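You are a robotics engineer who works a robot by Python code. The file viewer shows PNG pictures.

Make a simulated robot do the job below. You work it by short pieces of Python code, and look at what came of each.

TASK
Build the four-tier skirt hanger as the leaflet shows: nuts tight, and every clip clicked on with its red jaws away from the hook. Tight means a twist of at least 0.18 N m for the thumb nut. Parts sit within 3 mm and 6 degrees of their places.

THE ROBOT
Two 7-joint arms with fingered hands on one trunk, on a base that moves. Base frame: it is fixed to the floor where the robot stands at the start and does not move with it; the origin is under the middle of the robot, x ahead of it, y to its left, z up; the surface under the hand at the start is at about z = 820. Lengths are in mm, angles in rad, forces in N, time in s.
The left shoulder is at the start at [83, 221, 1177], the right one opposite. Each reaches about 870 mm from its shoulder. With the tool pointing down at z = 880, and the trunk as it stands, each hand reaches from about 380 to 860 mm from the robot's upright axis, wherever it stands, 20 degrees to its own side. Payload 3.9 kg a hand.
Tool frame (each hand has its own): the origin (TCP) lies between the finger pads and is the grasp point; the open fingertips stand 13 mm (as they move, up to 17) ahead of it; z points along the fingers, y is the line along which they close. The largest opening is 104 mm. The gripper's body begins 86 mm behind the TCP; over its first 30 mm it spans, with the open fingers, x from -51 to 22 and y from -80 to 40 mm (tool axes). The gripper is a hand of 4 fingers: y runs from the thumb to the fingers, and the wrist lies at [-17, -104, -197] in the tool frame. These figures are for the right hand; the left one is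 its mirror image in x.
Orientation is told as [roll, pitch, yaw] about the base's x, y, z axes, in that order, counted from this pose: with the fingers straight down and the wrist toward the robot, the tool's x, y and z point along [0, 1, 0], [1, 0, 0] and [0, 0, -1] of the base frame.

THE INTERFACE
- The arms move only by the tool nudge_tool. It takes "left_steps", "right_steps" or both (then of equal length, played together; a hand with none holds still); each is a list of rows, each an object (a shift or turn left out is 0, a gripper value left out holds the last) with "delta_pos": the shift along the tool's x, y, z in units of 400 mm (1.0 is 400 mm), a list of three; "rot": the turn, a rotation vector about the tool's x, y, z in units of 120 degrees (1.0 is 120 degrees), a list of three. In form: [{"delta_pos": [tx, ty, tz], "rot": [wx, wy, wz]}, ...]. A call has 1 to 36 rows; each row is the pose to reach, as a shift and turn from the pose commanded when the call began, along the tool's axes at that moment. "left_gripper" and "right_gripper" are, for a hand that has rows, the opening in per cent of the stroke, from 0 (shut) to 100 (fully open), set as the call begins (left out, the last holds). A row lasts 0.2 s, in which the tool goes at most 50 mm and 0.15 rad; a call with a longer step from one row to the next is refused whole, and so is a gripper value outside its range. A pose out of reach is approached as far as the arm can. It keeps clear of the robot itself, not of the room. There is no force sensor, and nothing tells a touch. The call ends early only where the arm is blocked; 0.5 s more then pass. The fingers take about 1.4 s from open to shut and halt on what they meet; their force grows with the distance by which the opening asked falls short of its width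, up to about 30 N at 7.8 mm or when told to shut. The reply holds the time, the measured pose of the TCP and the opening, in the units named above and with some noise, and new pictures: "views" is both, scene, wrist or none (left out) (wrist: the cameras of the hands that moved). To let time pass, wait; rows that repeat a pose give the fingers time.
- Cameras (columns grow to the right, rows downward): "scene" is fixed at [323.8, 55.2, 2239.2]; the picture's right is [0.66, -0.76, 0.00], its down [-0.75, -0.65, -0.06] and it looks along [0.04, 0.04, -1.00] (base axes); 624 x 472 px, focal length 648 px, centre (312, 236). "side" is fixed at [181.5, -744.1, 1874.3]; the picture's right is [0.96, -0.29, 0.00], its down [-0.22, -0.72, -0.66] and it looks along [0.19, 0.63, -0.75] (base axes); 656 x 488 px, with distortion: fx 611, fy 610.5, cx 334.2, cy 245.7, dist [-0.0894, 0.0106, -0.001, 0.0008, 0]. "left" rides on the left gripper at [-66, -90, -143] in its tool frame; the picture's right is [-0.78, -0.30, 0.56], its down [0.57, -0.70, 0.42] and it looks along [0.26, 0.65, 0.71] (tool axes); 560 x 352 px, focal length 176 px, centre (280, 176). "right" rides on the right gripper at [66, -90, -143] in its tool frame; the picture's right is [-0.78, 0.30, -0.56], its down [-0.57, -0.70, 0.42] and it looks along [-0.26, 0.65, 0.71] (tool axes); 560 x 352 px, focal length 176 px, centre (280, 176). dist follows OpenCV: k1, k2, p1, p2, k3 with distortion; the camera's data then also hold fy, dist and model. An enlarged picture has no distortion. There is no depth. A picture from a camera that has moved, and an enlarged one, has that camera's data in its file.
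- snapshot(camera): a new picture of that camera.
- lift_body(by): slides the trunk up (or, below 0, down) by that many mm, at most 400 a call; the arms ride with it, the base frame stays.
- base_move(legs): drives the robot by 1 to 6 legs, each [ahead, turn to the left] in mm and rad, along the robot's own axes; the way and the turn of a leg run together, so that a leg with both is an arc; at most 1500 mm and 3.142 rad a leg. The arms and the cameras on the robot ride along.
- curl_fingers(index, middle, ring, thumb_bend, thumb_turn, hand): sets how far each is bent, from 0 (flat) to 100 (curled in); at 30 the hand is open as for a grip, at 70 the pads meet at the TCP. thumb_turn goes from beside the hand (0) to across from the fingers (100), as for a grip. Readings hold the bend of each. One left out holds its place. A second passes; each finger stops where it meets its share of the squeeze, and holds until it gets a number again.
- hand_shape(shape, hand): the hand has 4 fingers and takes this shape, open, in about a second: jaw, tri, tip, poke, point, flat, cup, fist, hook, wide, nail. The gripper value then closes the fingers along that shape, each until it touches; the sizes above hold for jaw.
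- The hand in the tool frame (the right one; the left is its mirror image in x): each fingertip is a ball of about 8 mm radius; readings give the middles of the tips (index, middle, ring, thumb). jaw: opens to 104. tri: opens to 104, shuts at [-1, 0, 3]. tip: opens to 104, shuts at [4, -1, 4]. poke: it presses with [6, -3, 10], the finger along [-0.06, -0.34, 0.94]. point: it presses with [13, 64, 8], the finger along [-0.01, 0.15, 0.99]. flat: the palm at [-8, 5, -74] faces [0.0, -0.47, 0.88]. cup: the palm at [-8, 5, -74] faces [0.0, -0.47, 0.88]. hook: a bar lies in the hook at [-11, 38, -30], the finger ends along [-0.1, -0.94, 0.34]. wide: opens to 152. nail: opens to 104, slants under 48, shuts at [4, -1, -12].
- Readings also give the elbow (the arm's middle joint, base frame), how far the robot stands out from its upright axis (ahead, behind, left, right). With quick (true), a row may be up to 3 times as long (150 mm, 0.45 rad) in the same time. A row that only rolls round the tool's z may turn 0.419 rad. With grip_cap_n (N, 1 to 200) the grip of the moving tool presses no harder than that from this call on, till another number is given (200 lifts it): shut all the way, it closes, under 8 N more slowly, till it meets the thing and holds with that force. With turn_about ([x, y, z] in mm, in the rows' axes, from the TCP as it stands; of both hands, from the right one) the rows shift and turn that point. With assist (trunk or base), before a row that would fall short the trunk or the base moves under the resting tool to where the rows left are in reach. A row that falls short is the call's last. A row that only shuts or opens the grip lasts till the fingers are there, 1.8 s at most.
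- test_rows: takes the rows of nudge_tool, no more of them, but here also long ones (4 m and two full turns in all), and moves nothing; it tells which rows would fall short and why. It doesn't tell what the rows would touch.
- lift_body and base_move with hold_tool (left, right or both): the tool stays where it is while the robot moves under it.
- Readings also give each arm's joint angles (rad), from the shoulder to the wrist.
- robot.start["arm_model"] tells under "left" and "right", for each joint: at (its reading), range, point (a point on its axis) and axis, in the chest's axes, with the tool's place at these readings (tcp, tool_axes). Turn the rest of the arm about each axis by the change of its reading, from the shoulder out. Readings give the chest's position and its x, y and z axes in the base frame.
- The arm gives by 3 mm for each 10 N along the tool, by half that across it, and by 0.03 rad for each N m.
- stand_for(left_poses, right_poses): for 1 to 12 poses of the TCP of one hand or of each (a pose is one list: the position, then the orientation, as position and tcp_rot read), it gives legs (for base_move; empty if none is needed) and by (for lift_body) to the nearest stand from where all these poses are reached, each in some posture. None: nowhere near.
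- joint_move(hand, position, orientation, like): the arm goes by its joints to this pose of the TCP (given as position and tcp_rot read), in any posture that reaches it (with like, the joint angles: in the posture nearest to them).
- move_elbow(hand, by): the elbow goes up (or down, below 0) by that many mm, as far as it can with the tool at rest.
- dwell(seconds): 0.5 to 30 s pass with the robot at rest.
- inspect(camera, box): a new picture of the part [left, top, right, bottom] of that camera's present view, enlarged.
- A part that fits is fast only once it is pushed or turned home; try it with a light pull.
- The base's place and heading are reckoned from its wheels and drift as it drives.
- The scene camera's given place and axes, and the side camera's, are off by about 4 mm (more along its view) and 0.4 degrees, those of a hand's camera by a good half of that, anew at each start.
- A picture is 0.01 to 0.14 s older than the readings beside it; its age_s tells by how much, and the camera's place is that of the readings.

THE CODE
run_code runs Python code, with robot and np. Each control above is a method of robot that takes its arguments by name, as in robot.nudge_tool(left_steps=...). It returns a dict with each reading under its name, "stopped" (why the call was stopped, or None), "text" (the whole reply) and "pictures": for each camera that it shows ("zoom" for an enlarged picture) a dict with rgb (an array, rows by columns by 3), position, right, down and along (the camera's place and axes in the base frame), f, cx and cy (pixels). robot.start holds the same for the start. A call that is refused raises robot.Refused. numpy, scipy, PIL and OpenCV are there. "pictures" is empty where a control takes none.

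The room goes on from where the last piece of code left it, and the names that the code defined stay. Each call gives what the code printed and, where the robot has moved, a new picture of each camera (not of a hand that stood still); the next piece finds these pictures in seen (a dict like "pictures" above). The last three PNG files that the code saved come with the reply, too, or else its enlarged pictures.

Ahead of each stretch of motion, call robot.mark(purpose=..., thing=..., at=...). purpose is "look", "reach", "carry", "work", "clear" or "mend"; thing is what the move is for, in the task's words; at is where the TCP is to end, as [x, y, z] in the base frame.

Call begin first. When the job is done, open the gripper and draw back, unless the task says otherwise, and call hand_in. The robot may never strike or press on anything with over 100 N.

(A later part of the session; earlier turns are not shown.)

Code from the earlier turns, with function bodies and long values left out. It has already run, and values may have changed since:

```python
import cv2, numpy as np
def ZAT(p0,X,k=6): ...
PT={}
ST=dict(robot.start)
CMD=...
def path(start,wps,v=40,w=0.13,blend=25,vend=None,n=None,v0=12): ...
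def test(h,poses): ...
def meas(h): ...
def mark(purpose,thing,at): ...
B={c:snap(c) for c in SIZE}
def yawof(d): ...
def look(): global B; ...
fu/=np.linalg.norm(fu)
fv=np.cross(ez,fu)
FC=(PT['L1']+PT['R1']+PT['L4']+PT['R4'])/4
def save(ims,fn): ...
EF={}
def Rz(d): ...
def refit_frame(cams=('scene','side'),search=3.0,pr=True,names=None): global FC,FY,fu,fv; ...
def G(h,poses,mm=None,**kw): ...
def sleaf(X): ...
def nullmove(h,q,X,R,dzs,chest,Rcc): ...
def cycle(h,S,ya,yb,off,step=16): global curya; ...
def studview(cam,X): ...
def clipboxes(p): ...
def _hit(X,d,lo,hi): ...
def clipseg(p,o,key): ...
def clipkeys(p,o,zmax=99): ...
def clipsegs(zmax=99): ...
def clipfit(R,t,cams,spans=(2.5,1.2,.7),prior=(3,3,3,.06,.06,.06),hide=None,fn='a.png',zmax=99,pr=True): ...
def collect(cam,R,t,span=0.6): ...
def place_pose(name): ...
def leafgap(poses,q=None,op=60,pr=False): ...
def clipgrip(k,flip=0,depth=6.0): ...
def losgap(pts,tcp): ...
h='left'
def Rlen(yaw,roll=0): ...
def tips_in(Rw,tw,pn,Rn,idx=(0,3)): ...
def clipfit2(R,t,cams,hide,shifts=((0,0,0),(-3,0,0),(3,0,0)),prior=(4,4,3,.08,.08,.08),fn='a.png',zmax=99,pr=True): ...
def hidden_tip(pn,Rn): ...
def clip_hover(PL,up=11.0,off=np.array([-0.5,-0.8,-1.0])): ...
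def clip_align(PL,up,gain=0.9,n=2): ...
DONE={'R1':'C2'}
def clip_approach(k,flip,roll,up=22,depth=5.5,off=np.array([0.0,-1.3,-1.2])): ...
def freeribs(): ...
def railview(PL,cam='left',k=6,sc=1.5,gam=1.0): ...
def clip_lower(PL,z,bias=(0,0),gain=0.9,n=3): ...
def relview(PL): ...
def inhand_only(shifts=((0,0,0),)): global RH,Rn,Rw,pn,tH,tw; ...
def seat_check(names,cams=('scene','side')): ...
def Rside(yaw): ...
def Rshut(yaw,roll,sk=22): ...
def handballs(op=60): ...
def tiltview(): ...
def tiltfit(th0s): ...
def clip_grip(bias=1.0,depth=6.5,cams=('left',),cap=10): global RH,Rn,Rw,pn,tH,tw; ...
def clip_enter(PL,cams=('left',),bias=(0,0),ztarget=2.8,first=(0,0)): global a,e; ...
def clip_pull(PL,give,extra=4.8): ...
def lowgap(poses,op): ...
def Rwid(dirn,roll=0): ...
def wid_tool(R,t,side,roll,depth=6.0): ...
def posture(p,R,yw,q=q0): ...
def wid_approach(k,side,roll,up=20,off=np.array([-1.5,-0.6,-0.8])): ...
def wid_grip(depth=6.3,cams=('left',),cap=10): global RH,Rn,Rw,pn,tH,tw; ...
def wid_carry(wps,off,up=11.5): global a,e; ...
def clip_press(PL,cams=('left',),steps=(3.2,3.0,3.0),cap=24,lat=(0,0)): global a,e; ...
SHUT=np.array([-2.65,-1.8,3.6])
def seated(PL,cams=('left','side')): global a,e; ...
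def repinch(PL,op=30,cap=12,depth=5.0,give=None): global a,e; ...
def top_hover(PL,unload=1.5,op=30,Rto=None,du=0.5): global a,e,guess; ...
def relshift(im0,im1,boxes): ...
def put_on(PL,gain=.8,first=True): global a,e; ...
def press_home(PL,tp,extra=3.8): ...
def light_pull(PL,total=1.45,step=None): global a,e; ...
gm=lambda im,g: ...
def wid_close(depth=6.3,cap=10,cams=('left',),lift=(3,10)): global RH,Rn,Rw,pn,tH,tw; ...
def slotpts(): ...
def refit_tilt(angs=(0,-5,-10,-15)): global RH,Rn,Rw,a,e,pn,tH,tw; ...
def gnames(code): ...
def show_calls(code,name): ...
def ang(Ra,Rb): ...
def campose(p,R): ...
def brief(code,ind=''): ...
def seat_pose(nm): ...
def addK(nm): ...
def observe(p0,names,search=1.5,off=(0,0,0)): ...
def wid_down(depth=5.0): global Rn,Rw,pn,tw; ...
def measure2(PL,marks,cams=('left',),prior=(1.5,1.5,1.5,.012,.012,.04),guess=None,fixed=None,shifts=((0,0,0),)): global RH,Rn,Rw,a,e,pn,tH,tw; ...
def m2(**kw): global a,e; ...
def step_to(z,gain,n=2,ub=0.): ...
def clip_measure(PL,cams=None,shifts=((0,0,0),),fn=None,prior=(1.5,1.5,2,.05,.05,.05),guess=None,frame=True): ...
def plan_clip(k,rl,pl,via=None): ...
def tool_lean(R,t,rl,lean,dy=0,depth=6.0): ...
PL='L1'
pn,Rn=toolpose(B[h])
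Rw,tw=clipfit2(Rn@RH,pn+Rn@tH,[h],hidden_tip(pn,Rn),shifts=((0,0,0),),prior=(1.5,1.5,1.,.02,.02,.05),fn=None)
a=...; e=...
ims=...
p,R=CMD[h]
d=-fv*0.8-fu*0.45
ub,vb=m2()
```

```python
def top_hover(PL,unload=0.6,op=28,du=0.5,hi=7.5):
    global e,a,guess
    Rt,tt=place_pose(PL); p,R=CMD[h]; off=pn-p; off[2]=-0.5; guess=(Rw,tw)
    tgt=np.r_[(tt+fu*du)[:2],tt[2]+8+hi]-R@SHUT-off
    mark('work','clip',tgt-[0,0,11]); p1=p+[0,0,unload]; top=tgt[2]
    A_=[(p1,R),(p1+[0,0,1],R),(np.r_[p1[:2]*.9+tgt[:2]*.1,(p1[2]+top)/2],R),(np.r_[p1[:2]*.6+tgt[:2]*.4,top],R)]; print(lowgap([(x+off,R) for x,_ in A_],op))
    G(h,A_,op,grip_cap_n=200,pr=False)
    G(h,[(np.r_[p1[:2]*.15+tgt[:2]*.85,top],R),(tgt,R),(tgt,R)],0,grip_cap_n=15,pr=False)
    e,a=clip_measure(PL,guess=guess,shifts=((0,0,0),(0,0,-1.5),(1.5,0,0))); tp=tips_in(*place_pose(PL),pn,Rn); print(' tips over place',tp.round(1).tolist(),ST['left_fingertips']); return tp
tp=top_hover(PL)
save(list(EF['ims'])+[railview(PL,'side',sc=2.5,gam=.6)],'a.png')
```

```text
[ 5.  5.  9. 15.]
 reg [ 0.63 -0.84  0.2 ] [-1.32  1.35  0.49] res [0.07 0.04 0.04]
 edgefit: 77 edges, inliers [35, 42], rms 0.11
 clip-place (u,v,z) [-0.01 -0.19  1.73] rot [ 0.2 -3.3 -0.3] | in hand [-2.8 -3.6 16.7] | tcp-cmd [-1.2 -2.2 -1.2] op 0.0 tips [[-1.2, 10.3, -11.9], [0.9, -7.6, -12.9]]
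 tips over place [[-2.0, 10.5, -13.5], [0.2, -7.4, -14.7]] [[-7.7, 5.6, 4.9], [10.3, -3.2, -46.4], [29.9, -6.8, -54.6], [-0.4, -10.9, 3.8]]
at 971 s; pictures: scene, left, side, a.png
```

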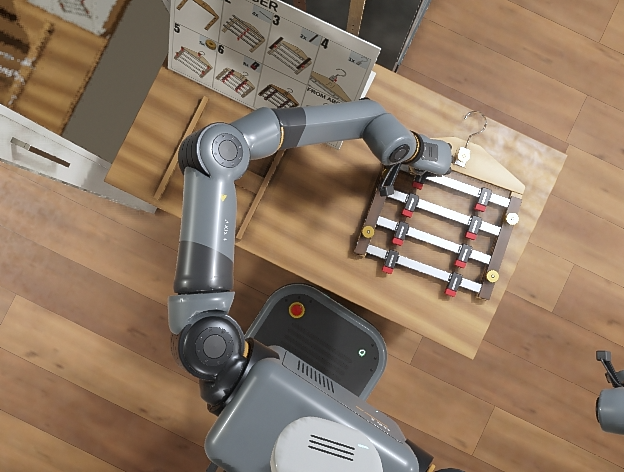

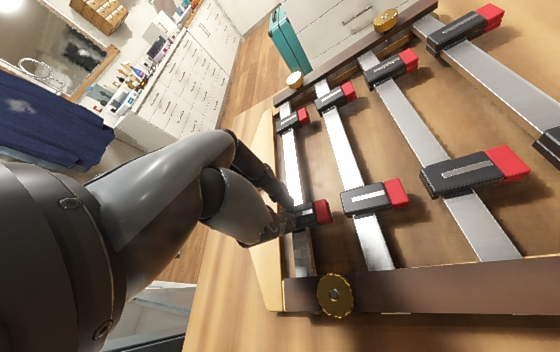

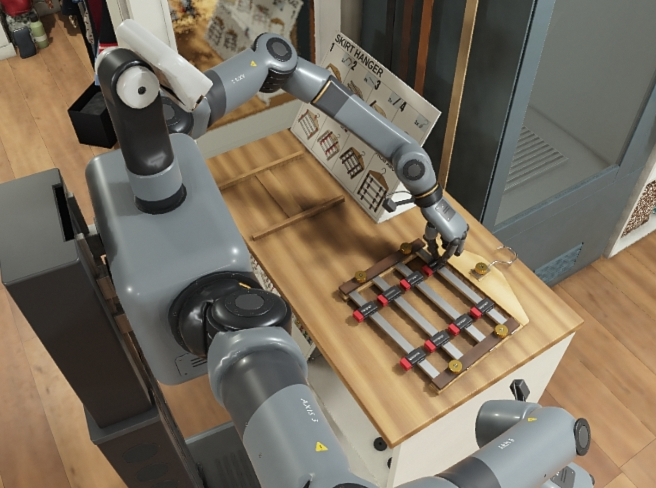

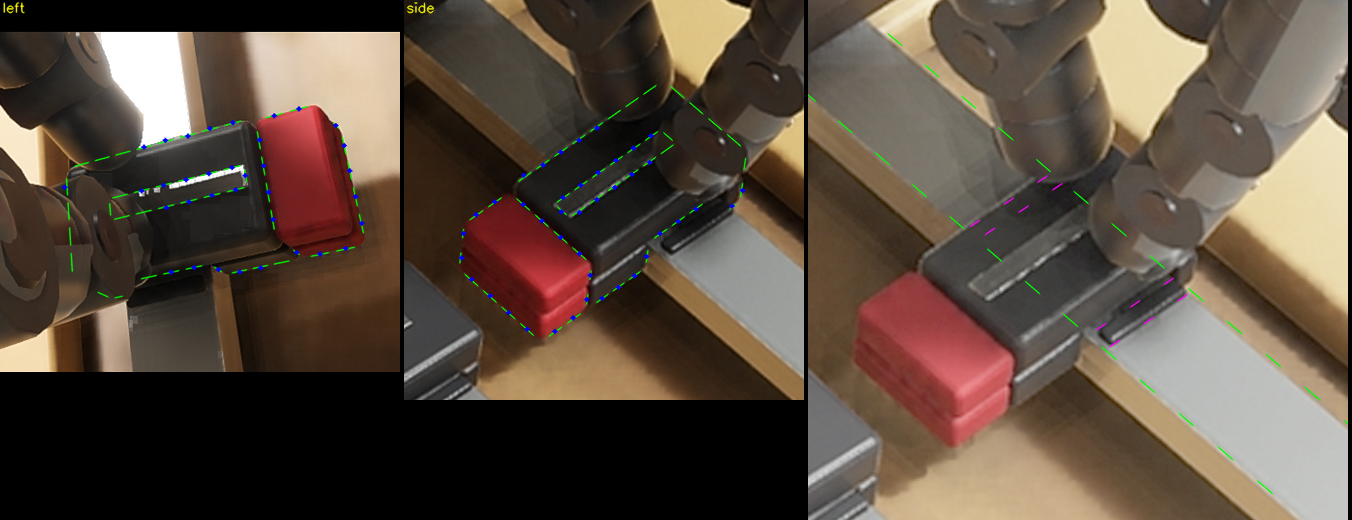

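```python
mark('work','clip',CMD[h][0]-[0,0,9])
p,R=CMD[h]; gap=-tp[:,2].max()-9.4; d=fu*1.8+fv*1.8
G(h,[(p+d*min(1,z_/0.9)-[0,0,z_],R) for z_ in(0.5,1.2,2.8,gap+1.5,gap+4.6)],pr=False)
tp=seated(PL); save(list(EF['ims'])+[railview(PL,'side',sc=2.5,gam=.7)],'a.png')
```

```text
reg [ 0.92 -2.49 -0.67] [-0.42  1.51  0.74] res [0.14 0.09 0.08]
 edgefit: 76 edges, inliers [35, 41], rms 0.12
 clip-place (u,v,z) [ 0.51 -0.11 -0.04] rot [ 0.3  0.2 -0.8] | in hand [-3.8 -0.8 12.8] | tcp-cmd [-2.8 -1.3  1.9] op 0.0 tips [[-2.2, 2.4, -10.2], [5.8, -5.6, -11.1]]
   tips over place [[-1.7, 2.5, -10.2], [6.4, -5.4, -11.1]] meas-cmd [-3.2 -1.7  1.9] [35, 41]
at 972 s; pictures: scene, left, side, a.png
```

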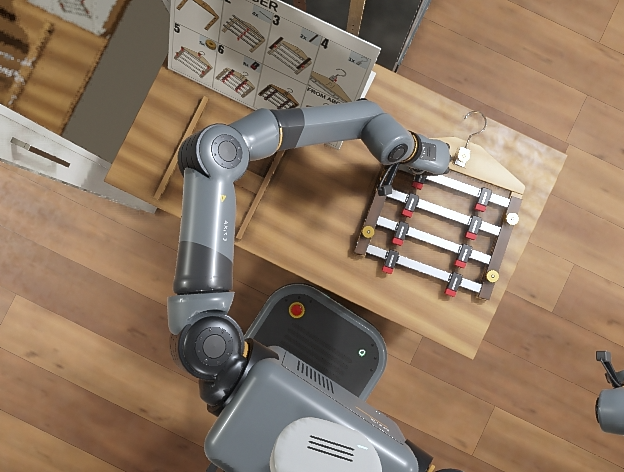

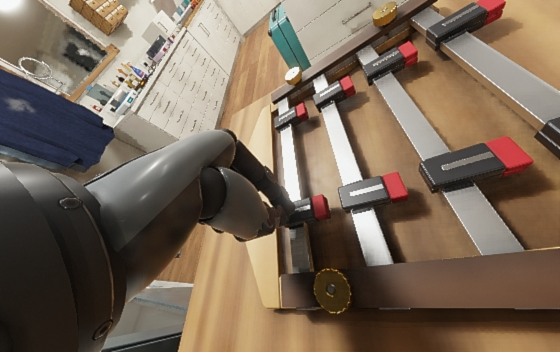

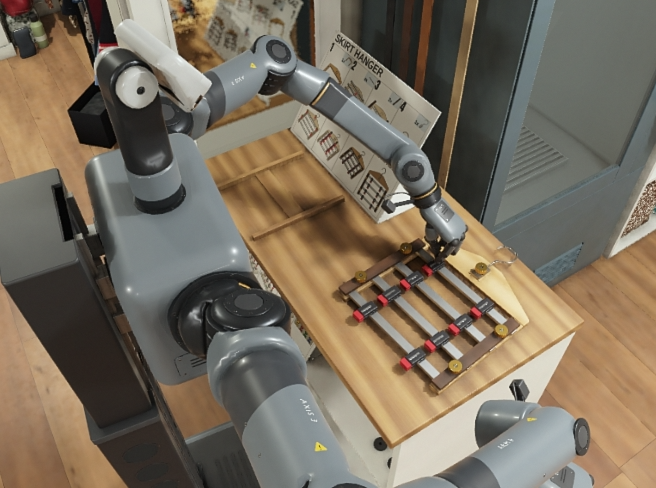

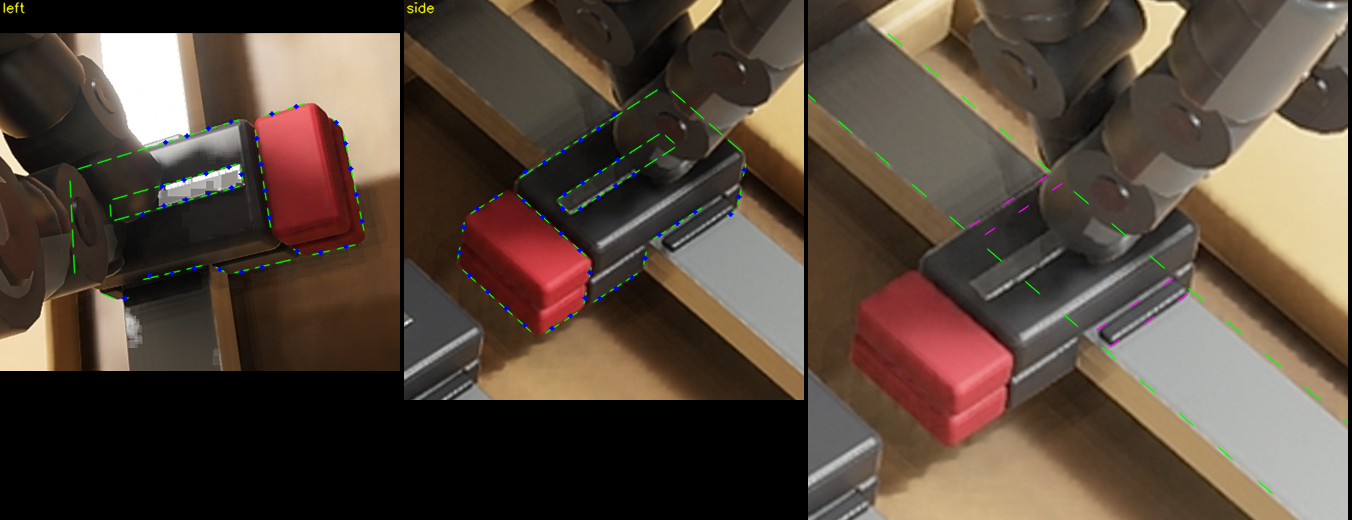

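```python
p,R=CMD[h]; G(h,[(p-[0,0,1.3],R)],pr=False); pn=pn-[0,0,0.1]
repinch(PL,op=28,depth=4.8,cap=11,give=5.0)
s0=railview(PL,'side',sc=2.5,gam=.6); m0=meas(h)[0]-CMD[h][0]
im0,im1=light_pull(PL,step=1.1); s1=railview(PL,'side',sc=2.5,gam=.6)
print(m0.round(1),relshift(s0,s1,[(50,280,200,440)])); save([s0,s1],'a.png')
```

```text
reg [-0.63 -1.67  0.69] [-0.94  1.15  1.06] res [0.15 0.04 0.13]
 edgefit: 86 edges, inliers [41, 45], rms 0.11
 clip-place (u,v,z) [ 0.37 -0.13 -0.14] rot [ 0.   0.1 -0.8] | in hand [11.8  4.6 12.9] | tcp-cmd [-1.6 -1.2 -1.3] op 28.0 tips [[-14.8, 22.1, -9.3], [-19.5, -22.7, -10.2]]
 open tips [[-14.7, 22.1, -9.2], [-18.8, -22.8, -10.1]] 28.0
 gap [7. 5. 3.]
 reg [-0.11 -1.6  -1.17] [-0.98  0.88  0.39] res [0.15 0.06 0.08]
 edgefit: 74 edges, inliers [33, 41], rms 0.12
 clip-place (u,v,z) [ 0.46 -0.15 -0.25] rot [-0.5  0.6 -0.9] | in hand [13.7  5.3 -2.6] | tcp-cmd [-3.  -1.2 -2.5] op 18.0 tips [[-17.2, 16.4, 7.4], [-20.0, -16.2, 5.4]]
 pinched [[-17.1, 16.3, 7.4], [-19.4, -16.3, 5.5]] 18.0 [-3.3 -1.1 -3.7]
 reg [-0.28 -1.57 -0.98] [-0.83  0.82  0.58] res [0.13 0.04 0.08]
 edgefit: 75 edges, inliers [33, 42], rms 0.12
 clip-place (u,v,z) [ 0.46 -0.16 -0.2 ] rot [-0.1  0.4 -0.9] | in hand [13.7  5.5 -2.1] | tcp-cmd [-3.2 -1.1 -3. ] op 17.9 tips [[-17.4, 16.3, 6.8], [-20.2, -16.3, 4.9]]
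 pull 1.1, hand rose 0.5 meas-cmd [-3.3 -1.  -4.5]
[-3.3 -1.1 -3.7] [(0, 0, 0.98)]
at 978 s; pictures: scene, left, side, a.png
```

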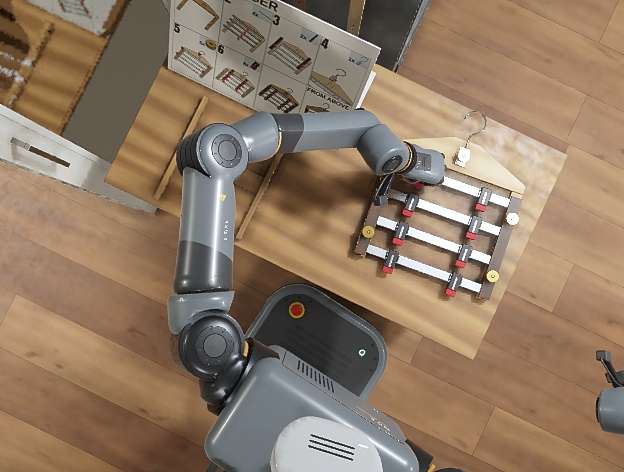

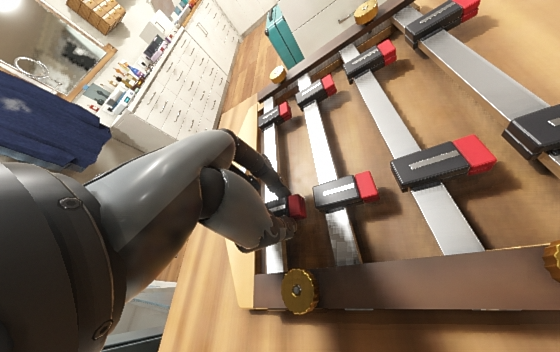

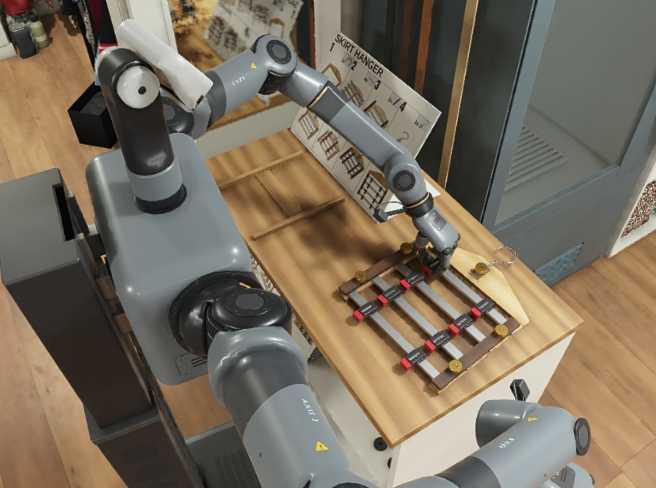

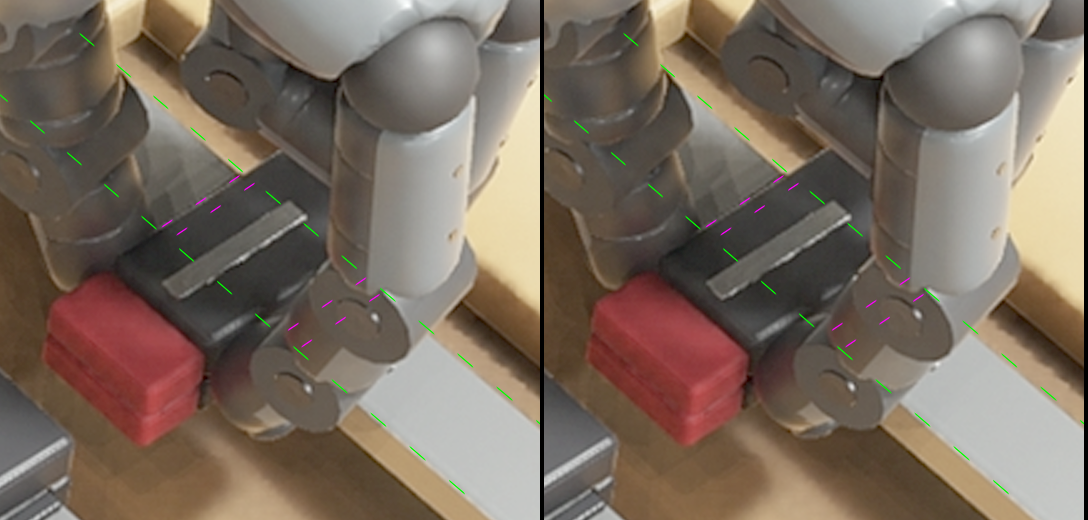

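```python
DONE['L1']='C4'; p0,R0_=CMD[h]
cands={}
for nm_,(pe,yw) in dict(A=((480,110,1000),-95),B=((450,100,980),-100),C=((520,60,1020),-80),D=((430,140,960),-105)).items():
    Re=Rz(yw-yawof(R0_[:,1]))@R0_
    ps=path((p0+[0,0,16],R0_),[(p0+[-2,-2,70],R0_),(np.array(pe,float),Re)],v=42,w=0.14,blend=30,vend=10,v0=14)
    o,q_=leafgap(ps,op=80); cands[nm_]=ps; print(nm_,len(ps),o[:,[0,2,3]].min(0).round(2),q_.round(2),lowgap(ps,60)[:5],test(h,ps)['text'][:40])
```

```text
A 9 [111.75  71.73   0.51] [ 1.31  1.53 -1.6   1.91 -0.79  1.01  1.62] [18. 43. 62. 79. 99.] every row is in reach
left fingertips at
B 10 [112.01  71.25   0.5 ] [ 1.27  1.54 -1.62  1.98 -0.83  0.98  1.57] [18. 40. 56. 67. 86.] every row is in reach
left fingertips at
C 8 [111.74  70.89   0.49] [ 1.44  1.42 -1.65  1.9  -0.84  0.82  1.99] [ 17.  39.  66.  90. 114.] every row is in reach
left fingertips at
D 10 [104.89  71.99   0.51] [ 1.19  1.61 -1.61  1.97 -0.83  1.05  1.38] [19. 43. 53. 65. 77.] every row is in reach
left fingertips at
at 978 s; pictures: scene, side
```

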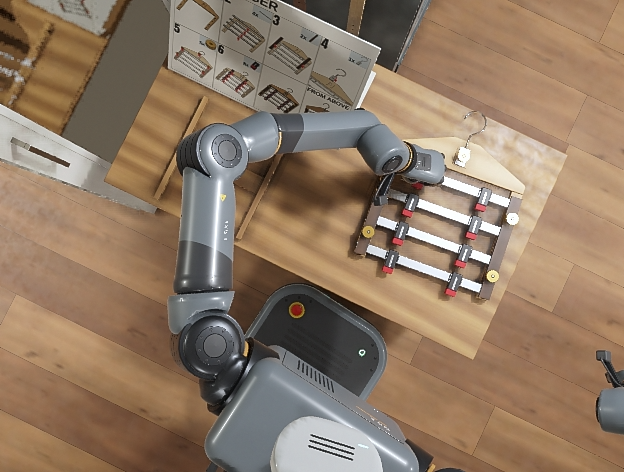

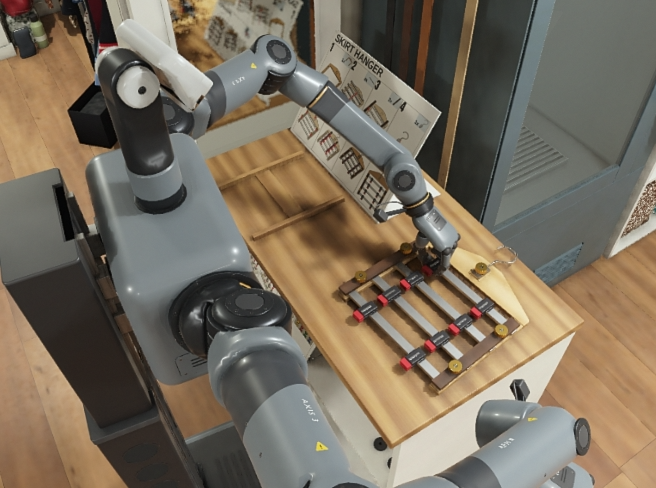

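```python
ps=cands['B']; mark('clear','clip',ps[-1][0])
G(h,[(p0-[0,0,1.5],R0_),(p0-[0,0,1.2],R0_),(p0+[0,0,5],R0_),(p0+[0,0,16],R0_)],26,grip_cap_n=200,pr=False)
G(h,ps,100)
look(); refit_frame(names=['K'+n for n in DONE if n!='L1'])
ims=seat_check(['L1','R1','L2','R2','L3','R3','L4','R4'])
print(ST['left_opening'],ST['right_opening'])
save([ZAT(B['scene'],np.r_[FC[:2]+fu[:2]*45,835],k=2.3)['rgb'],ZAT(B['side'],np.r_[FC[:2]+fu[:2]*45,835],k=2.8)['rgb']],'a.png')
```

```text
t=981.8 left [446.5 100.1 979.4] rpy [  0.11   0.   -99.81] | meas-cmd [-3.5  0.1 -0.6] mrad [-5.63  1.64  3.33] | open 92.5
 frame moved [ 0.   -0.05 -0.03] inliers 14/14 now [580.  -86.4] 21.29
L1 [ 0.26 -0.1   0.23] [ 0.5 -0.4 -0.7] [49, 52]
R1 [ 0.23 -0.28  0.31] [ 0.5 -0.3  0.1] [49, 51]
L2 [ 0.3  -0.16  0.21] [ 0.6 -0.5 -1.9] [50, 52]
R2 [ 0.21 -0.09  0.21] [ 0.1 -0.2  0.8] [50, 51]
L3 [ 0.11 -0.21  0.14] [ 0.7 -0.5 -0. ] [48, 52]
R3 [ 0.19 -0.19  0.29] [ 0.1 -0.2 -1.6] [48, 51]
L4 [ 0.11 -0.12  0.32] [ 0.4 -0.1 -0. ] [43, 52]
R4 [ 0.13 -0.2   0.23] [ 0.2 -0.4 -1.4] [43, 50]
92.5 36.0
at 1002 s; pictures: scene, left, side, a.png
```

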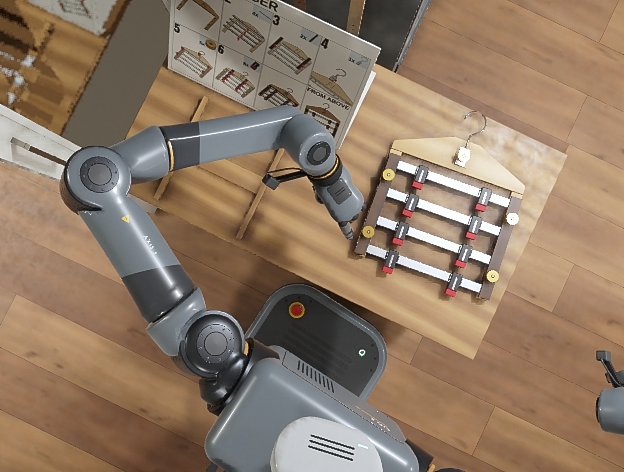

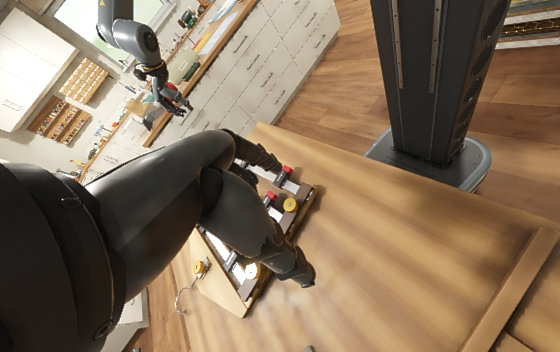

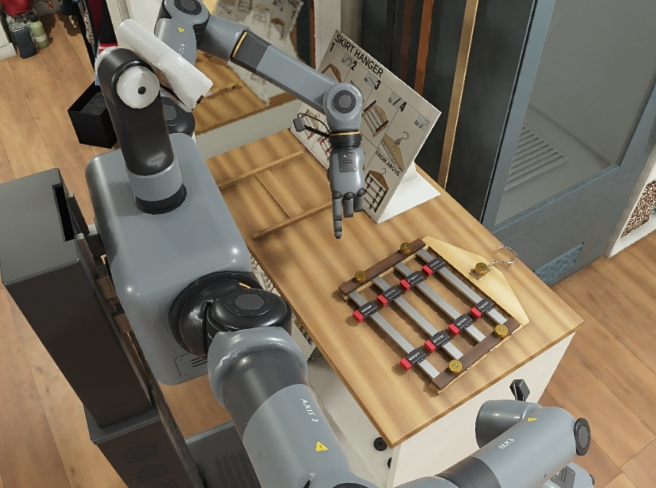

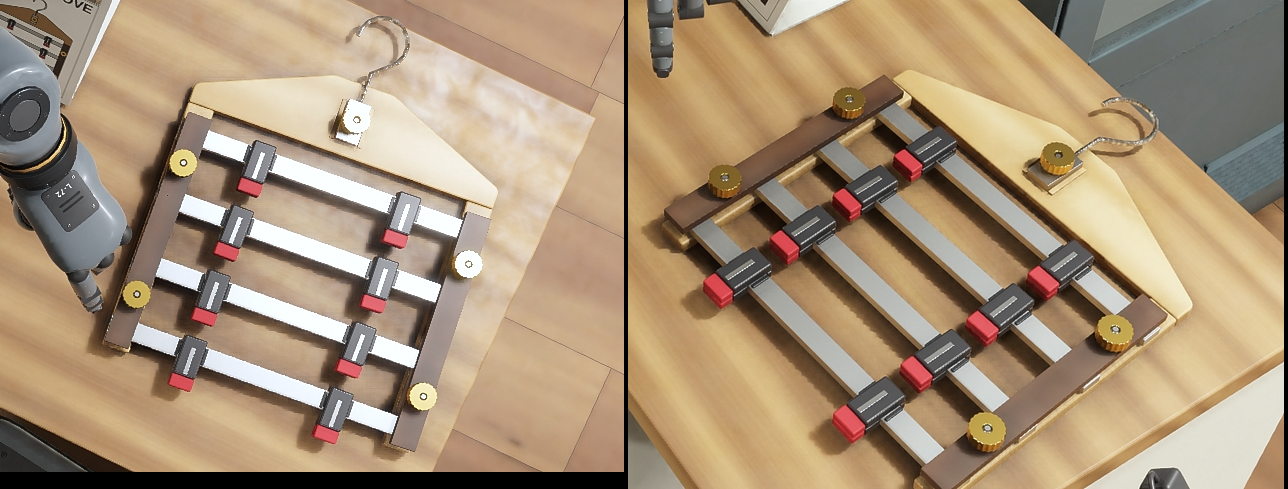

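```python
look()
for c in('scene','side'):
    print(c,[(o['name'],((o['Y']-PT[o['name']])@np.c_[fu,fv]).round(1).tolist()) for o in observe(B[c],['LA','LB','RA','RB','H'],3.0)])
S0=robot.start['pictures']
crop=lambda im:im[im.shape[0]//2-150:im.shape[0]//2+150,im.shape[1]//2-190:im.shape[1]//2+190]
save([crop(ZAT(B['side'],PT[n_],k=6)['rgb']) for n_ in('LA','LB','RA','RB','H')],'nuts.png')
save([S0['scene']['rgb'],B['scene']['rgb']],'scene.png'); save([S0['side']['rgb'],B['side']['rgb']],'side.png')
```

```text
scene [('LA', [-0.2, -0.1]), ('LB', [-0.1, -0.3]), ('RA', [0.2, -0.3]), ('RB', [0.1, -0.3]), ('H', [-0.0, -0.2])]
side [('LA', [0.1, 0.3]), ('LB', [0.2, 0.1]), ('RA', [0.2, -0.3]), ('RB', [0.3, -0.3]), ('H', [-0.0, -0.3])]
at 1011 s; pictures: nuts.png, scene.png, side.png
```

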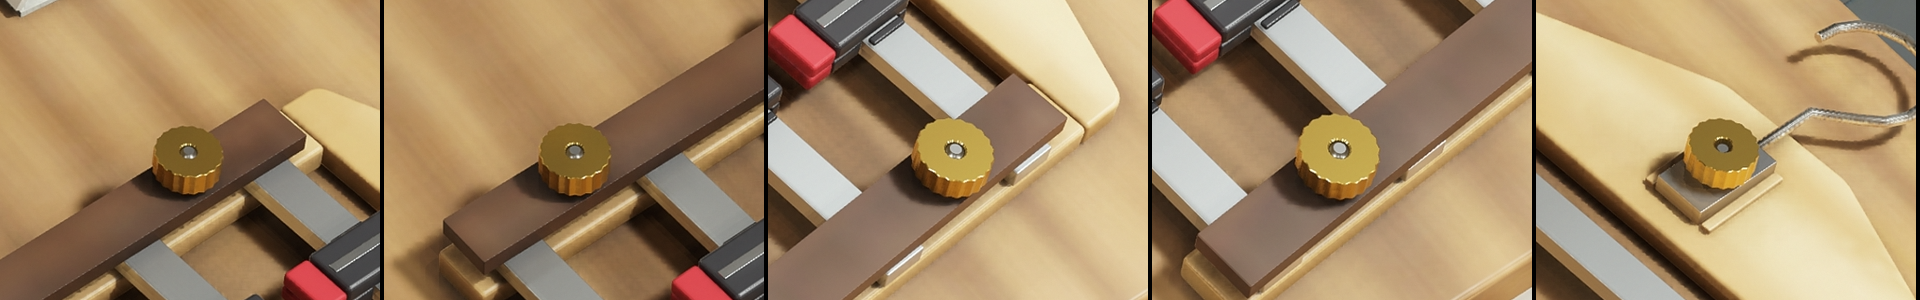

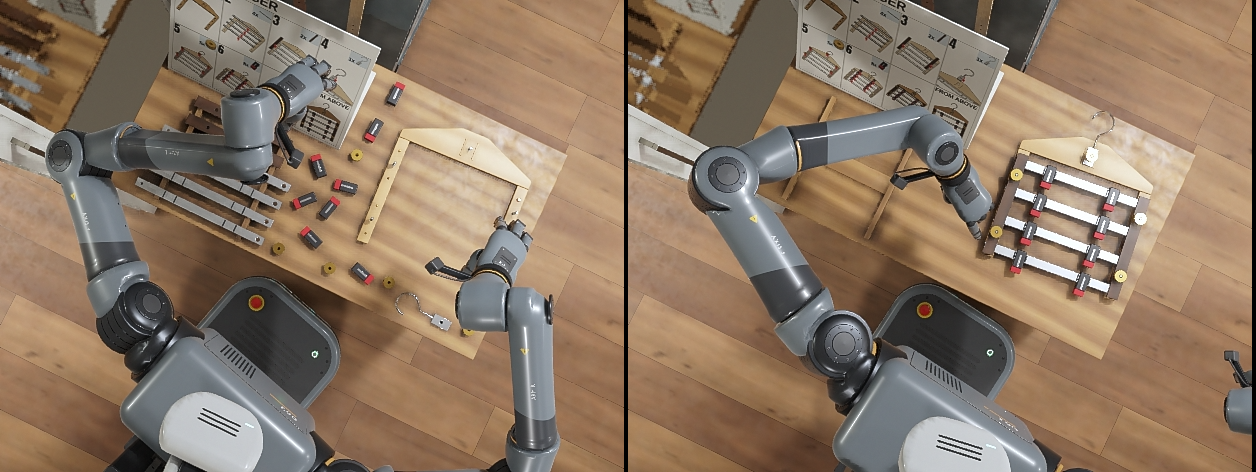

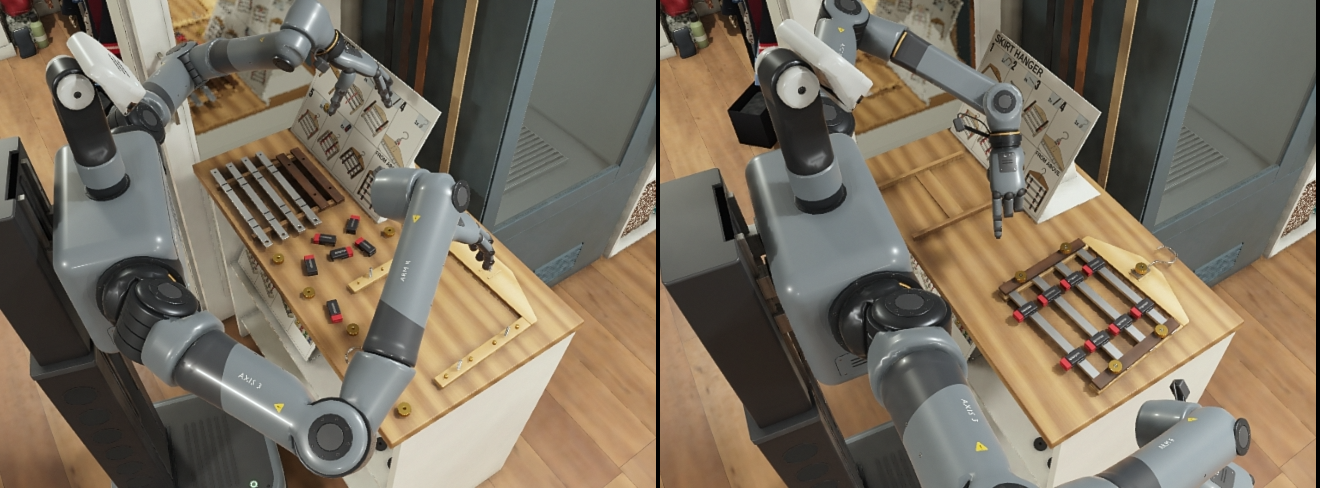

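Request:
hand_in()

```text
Handed in.
```

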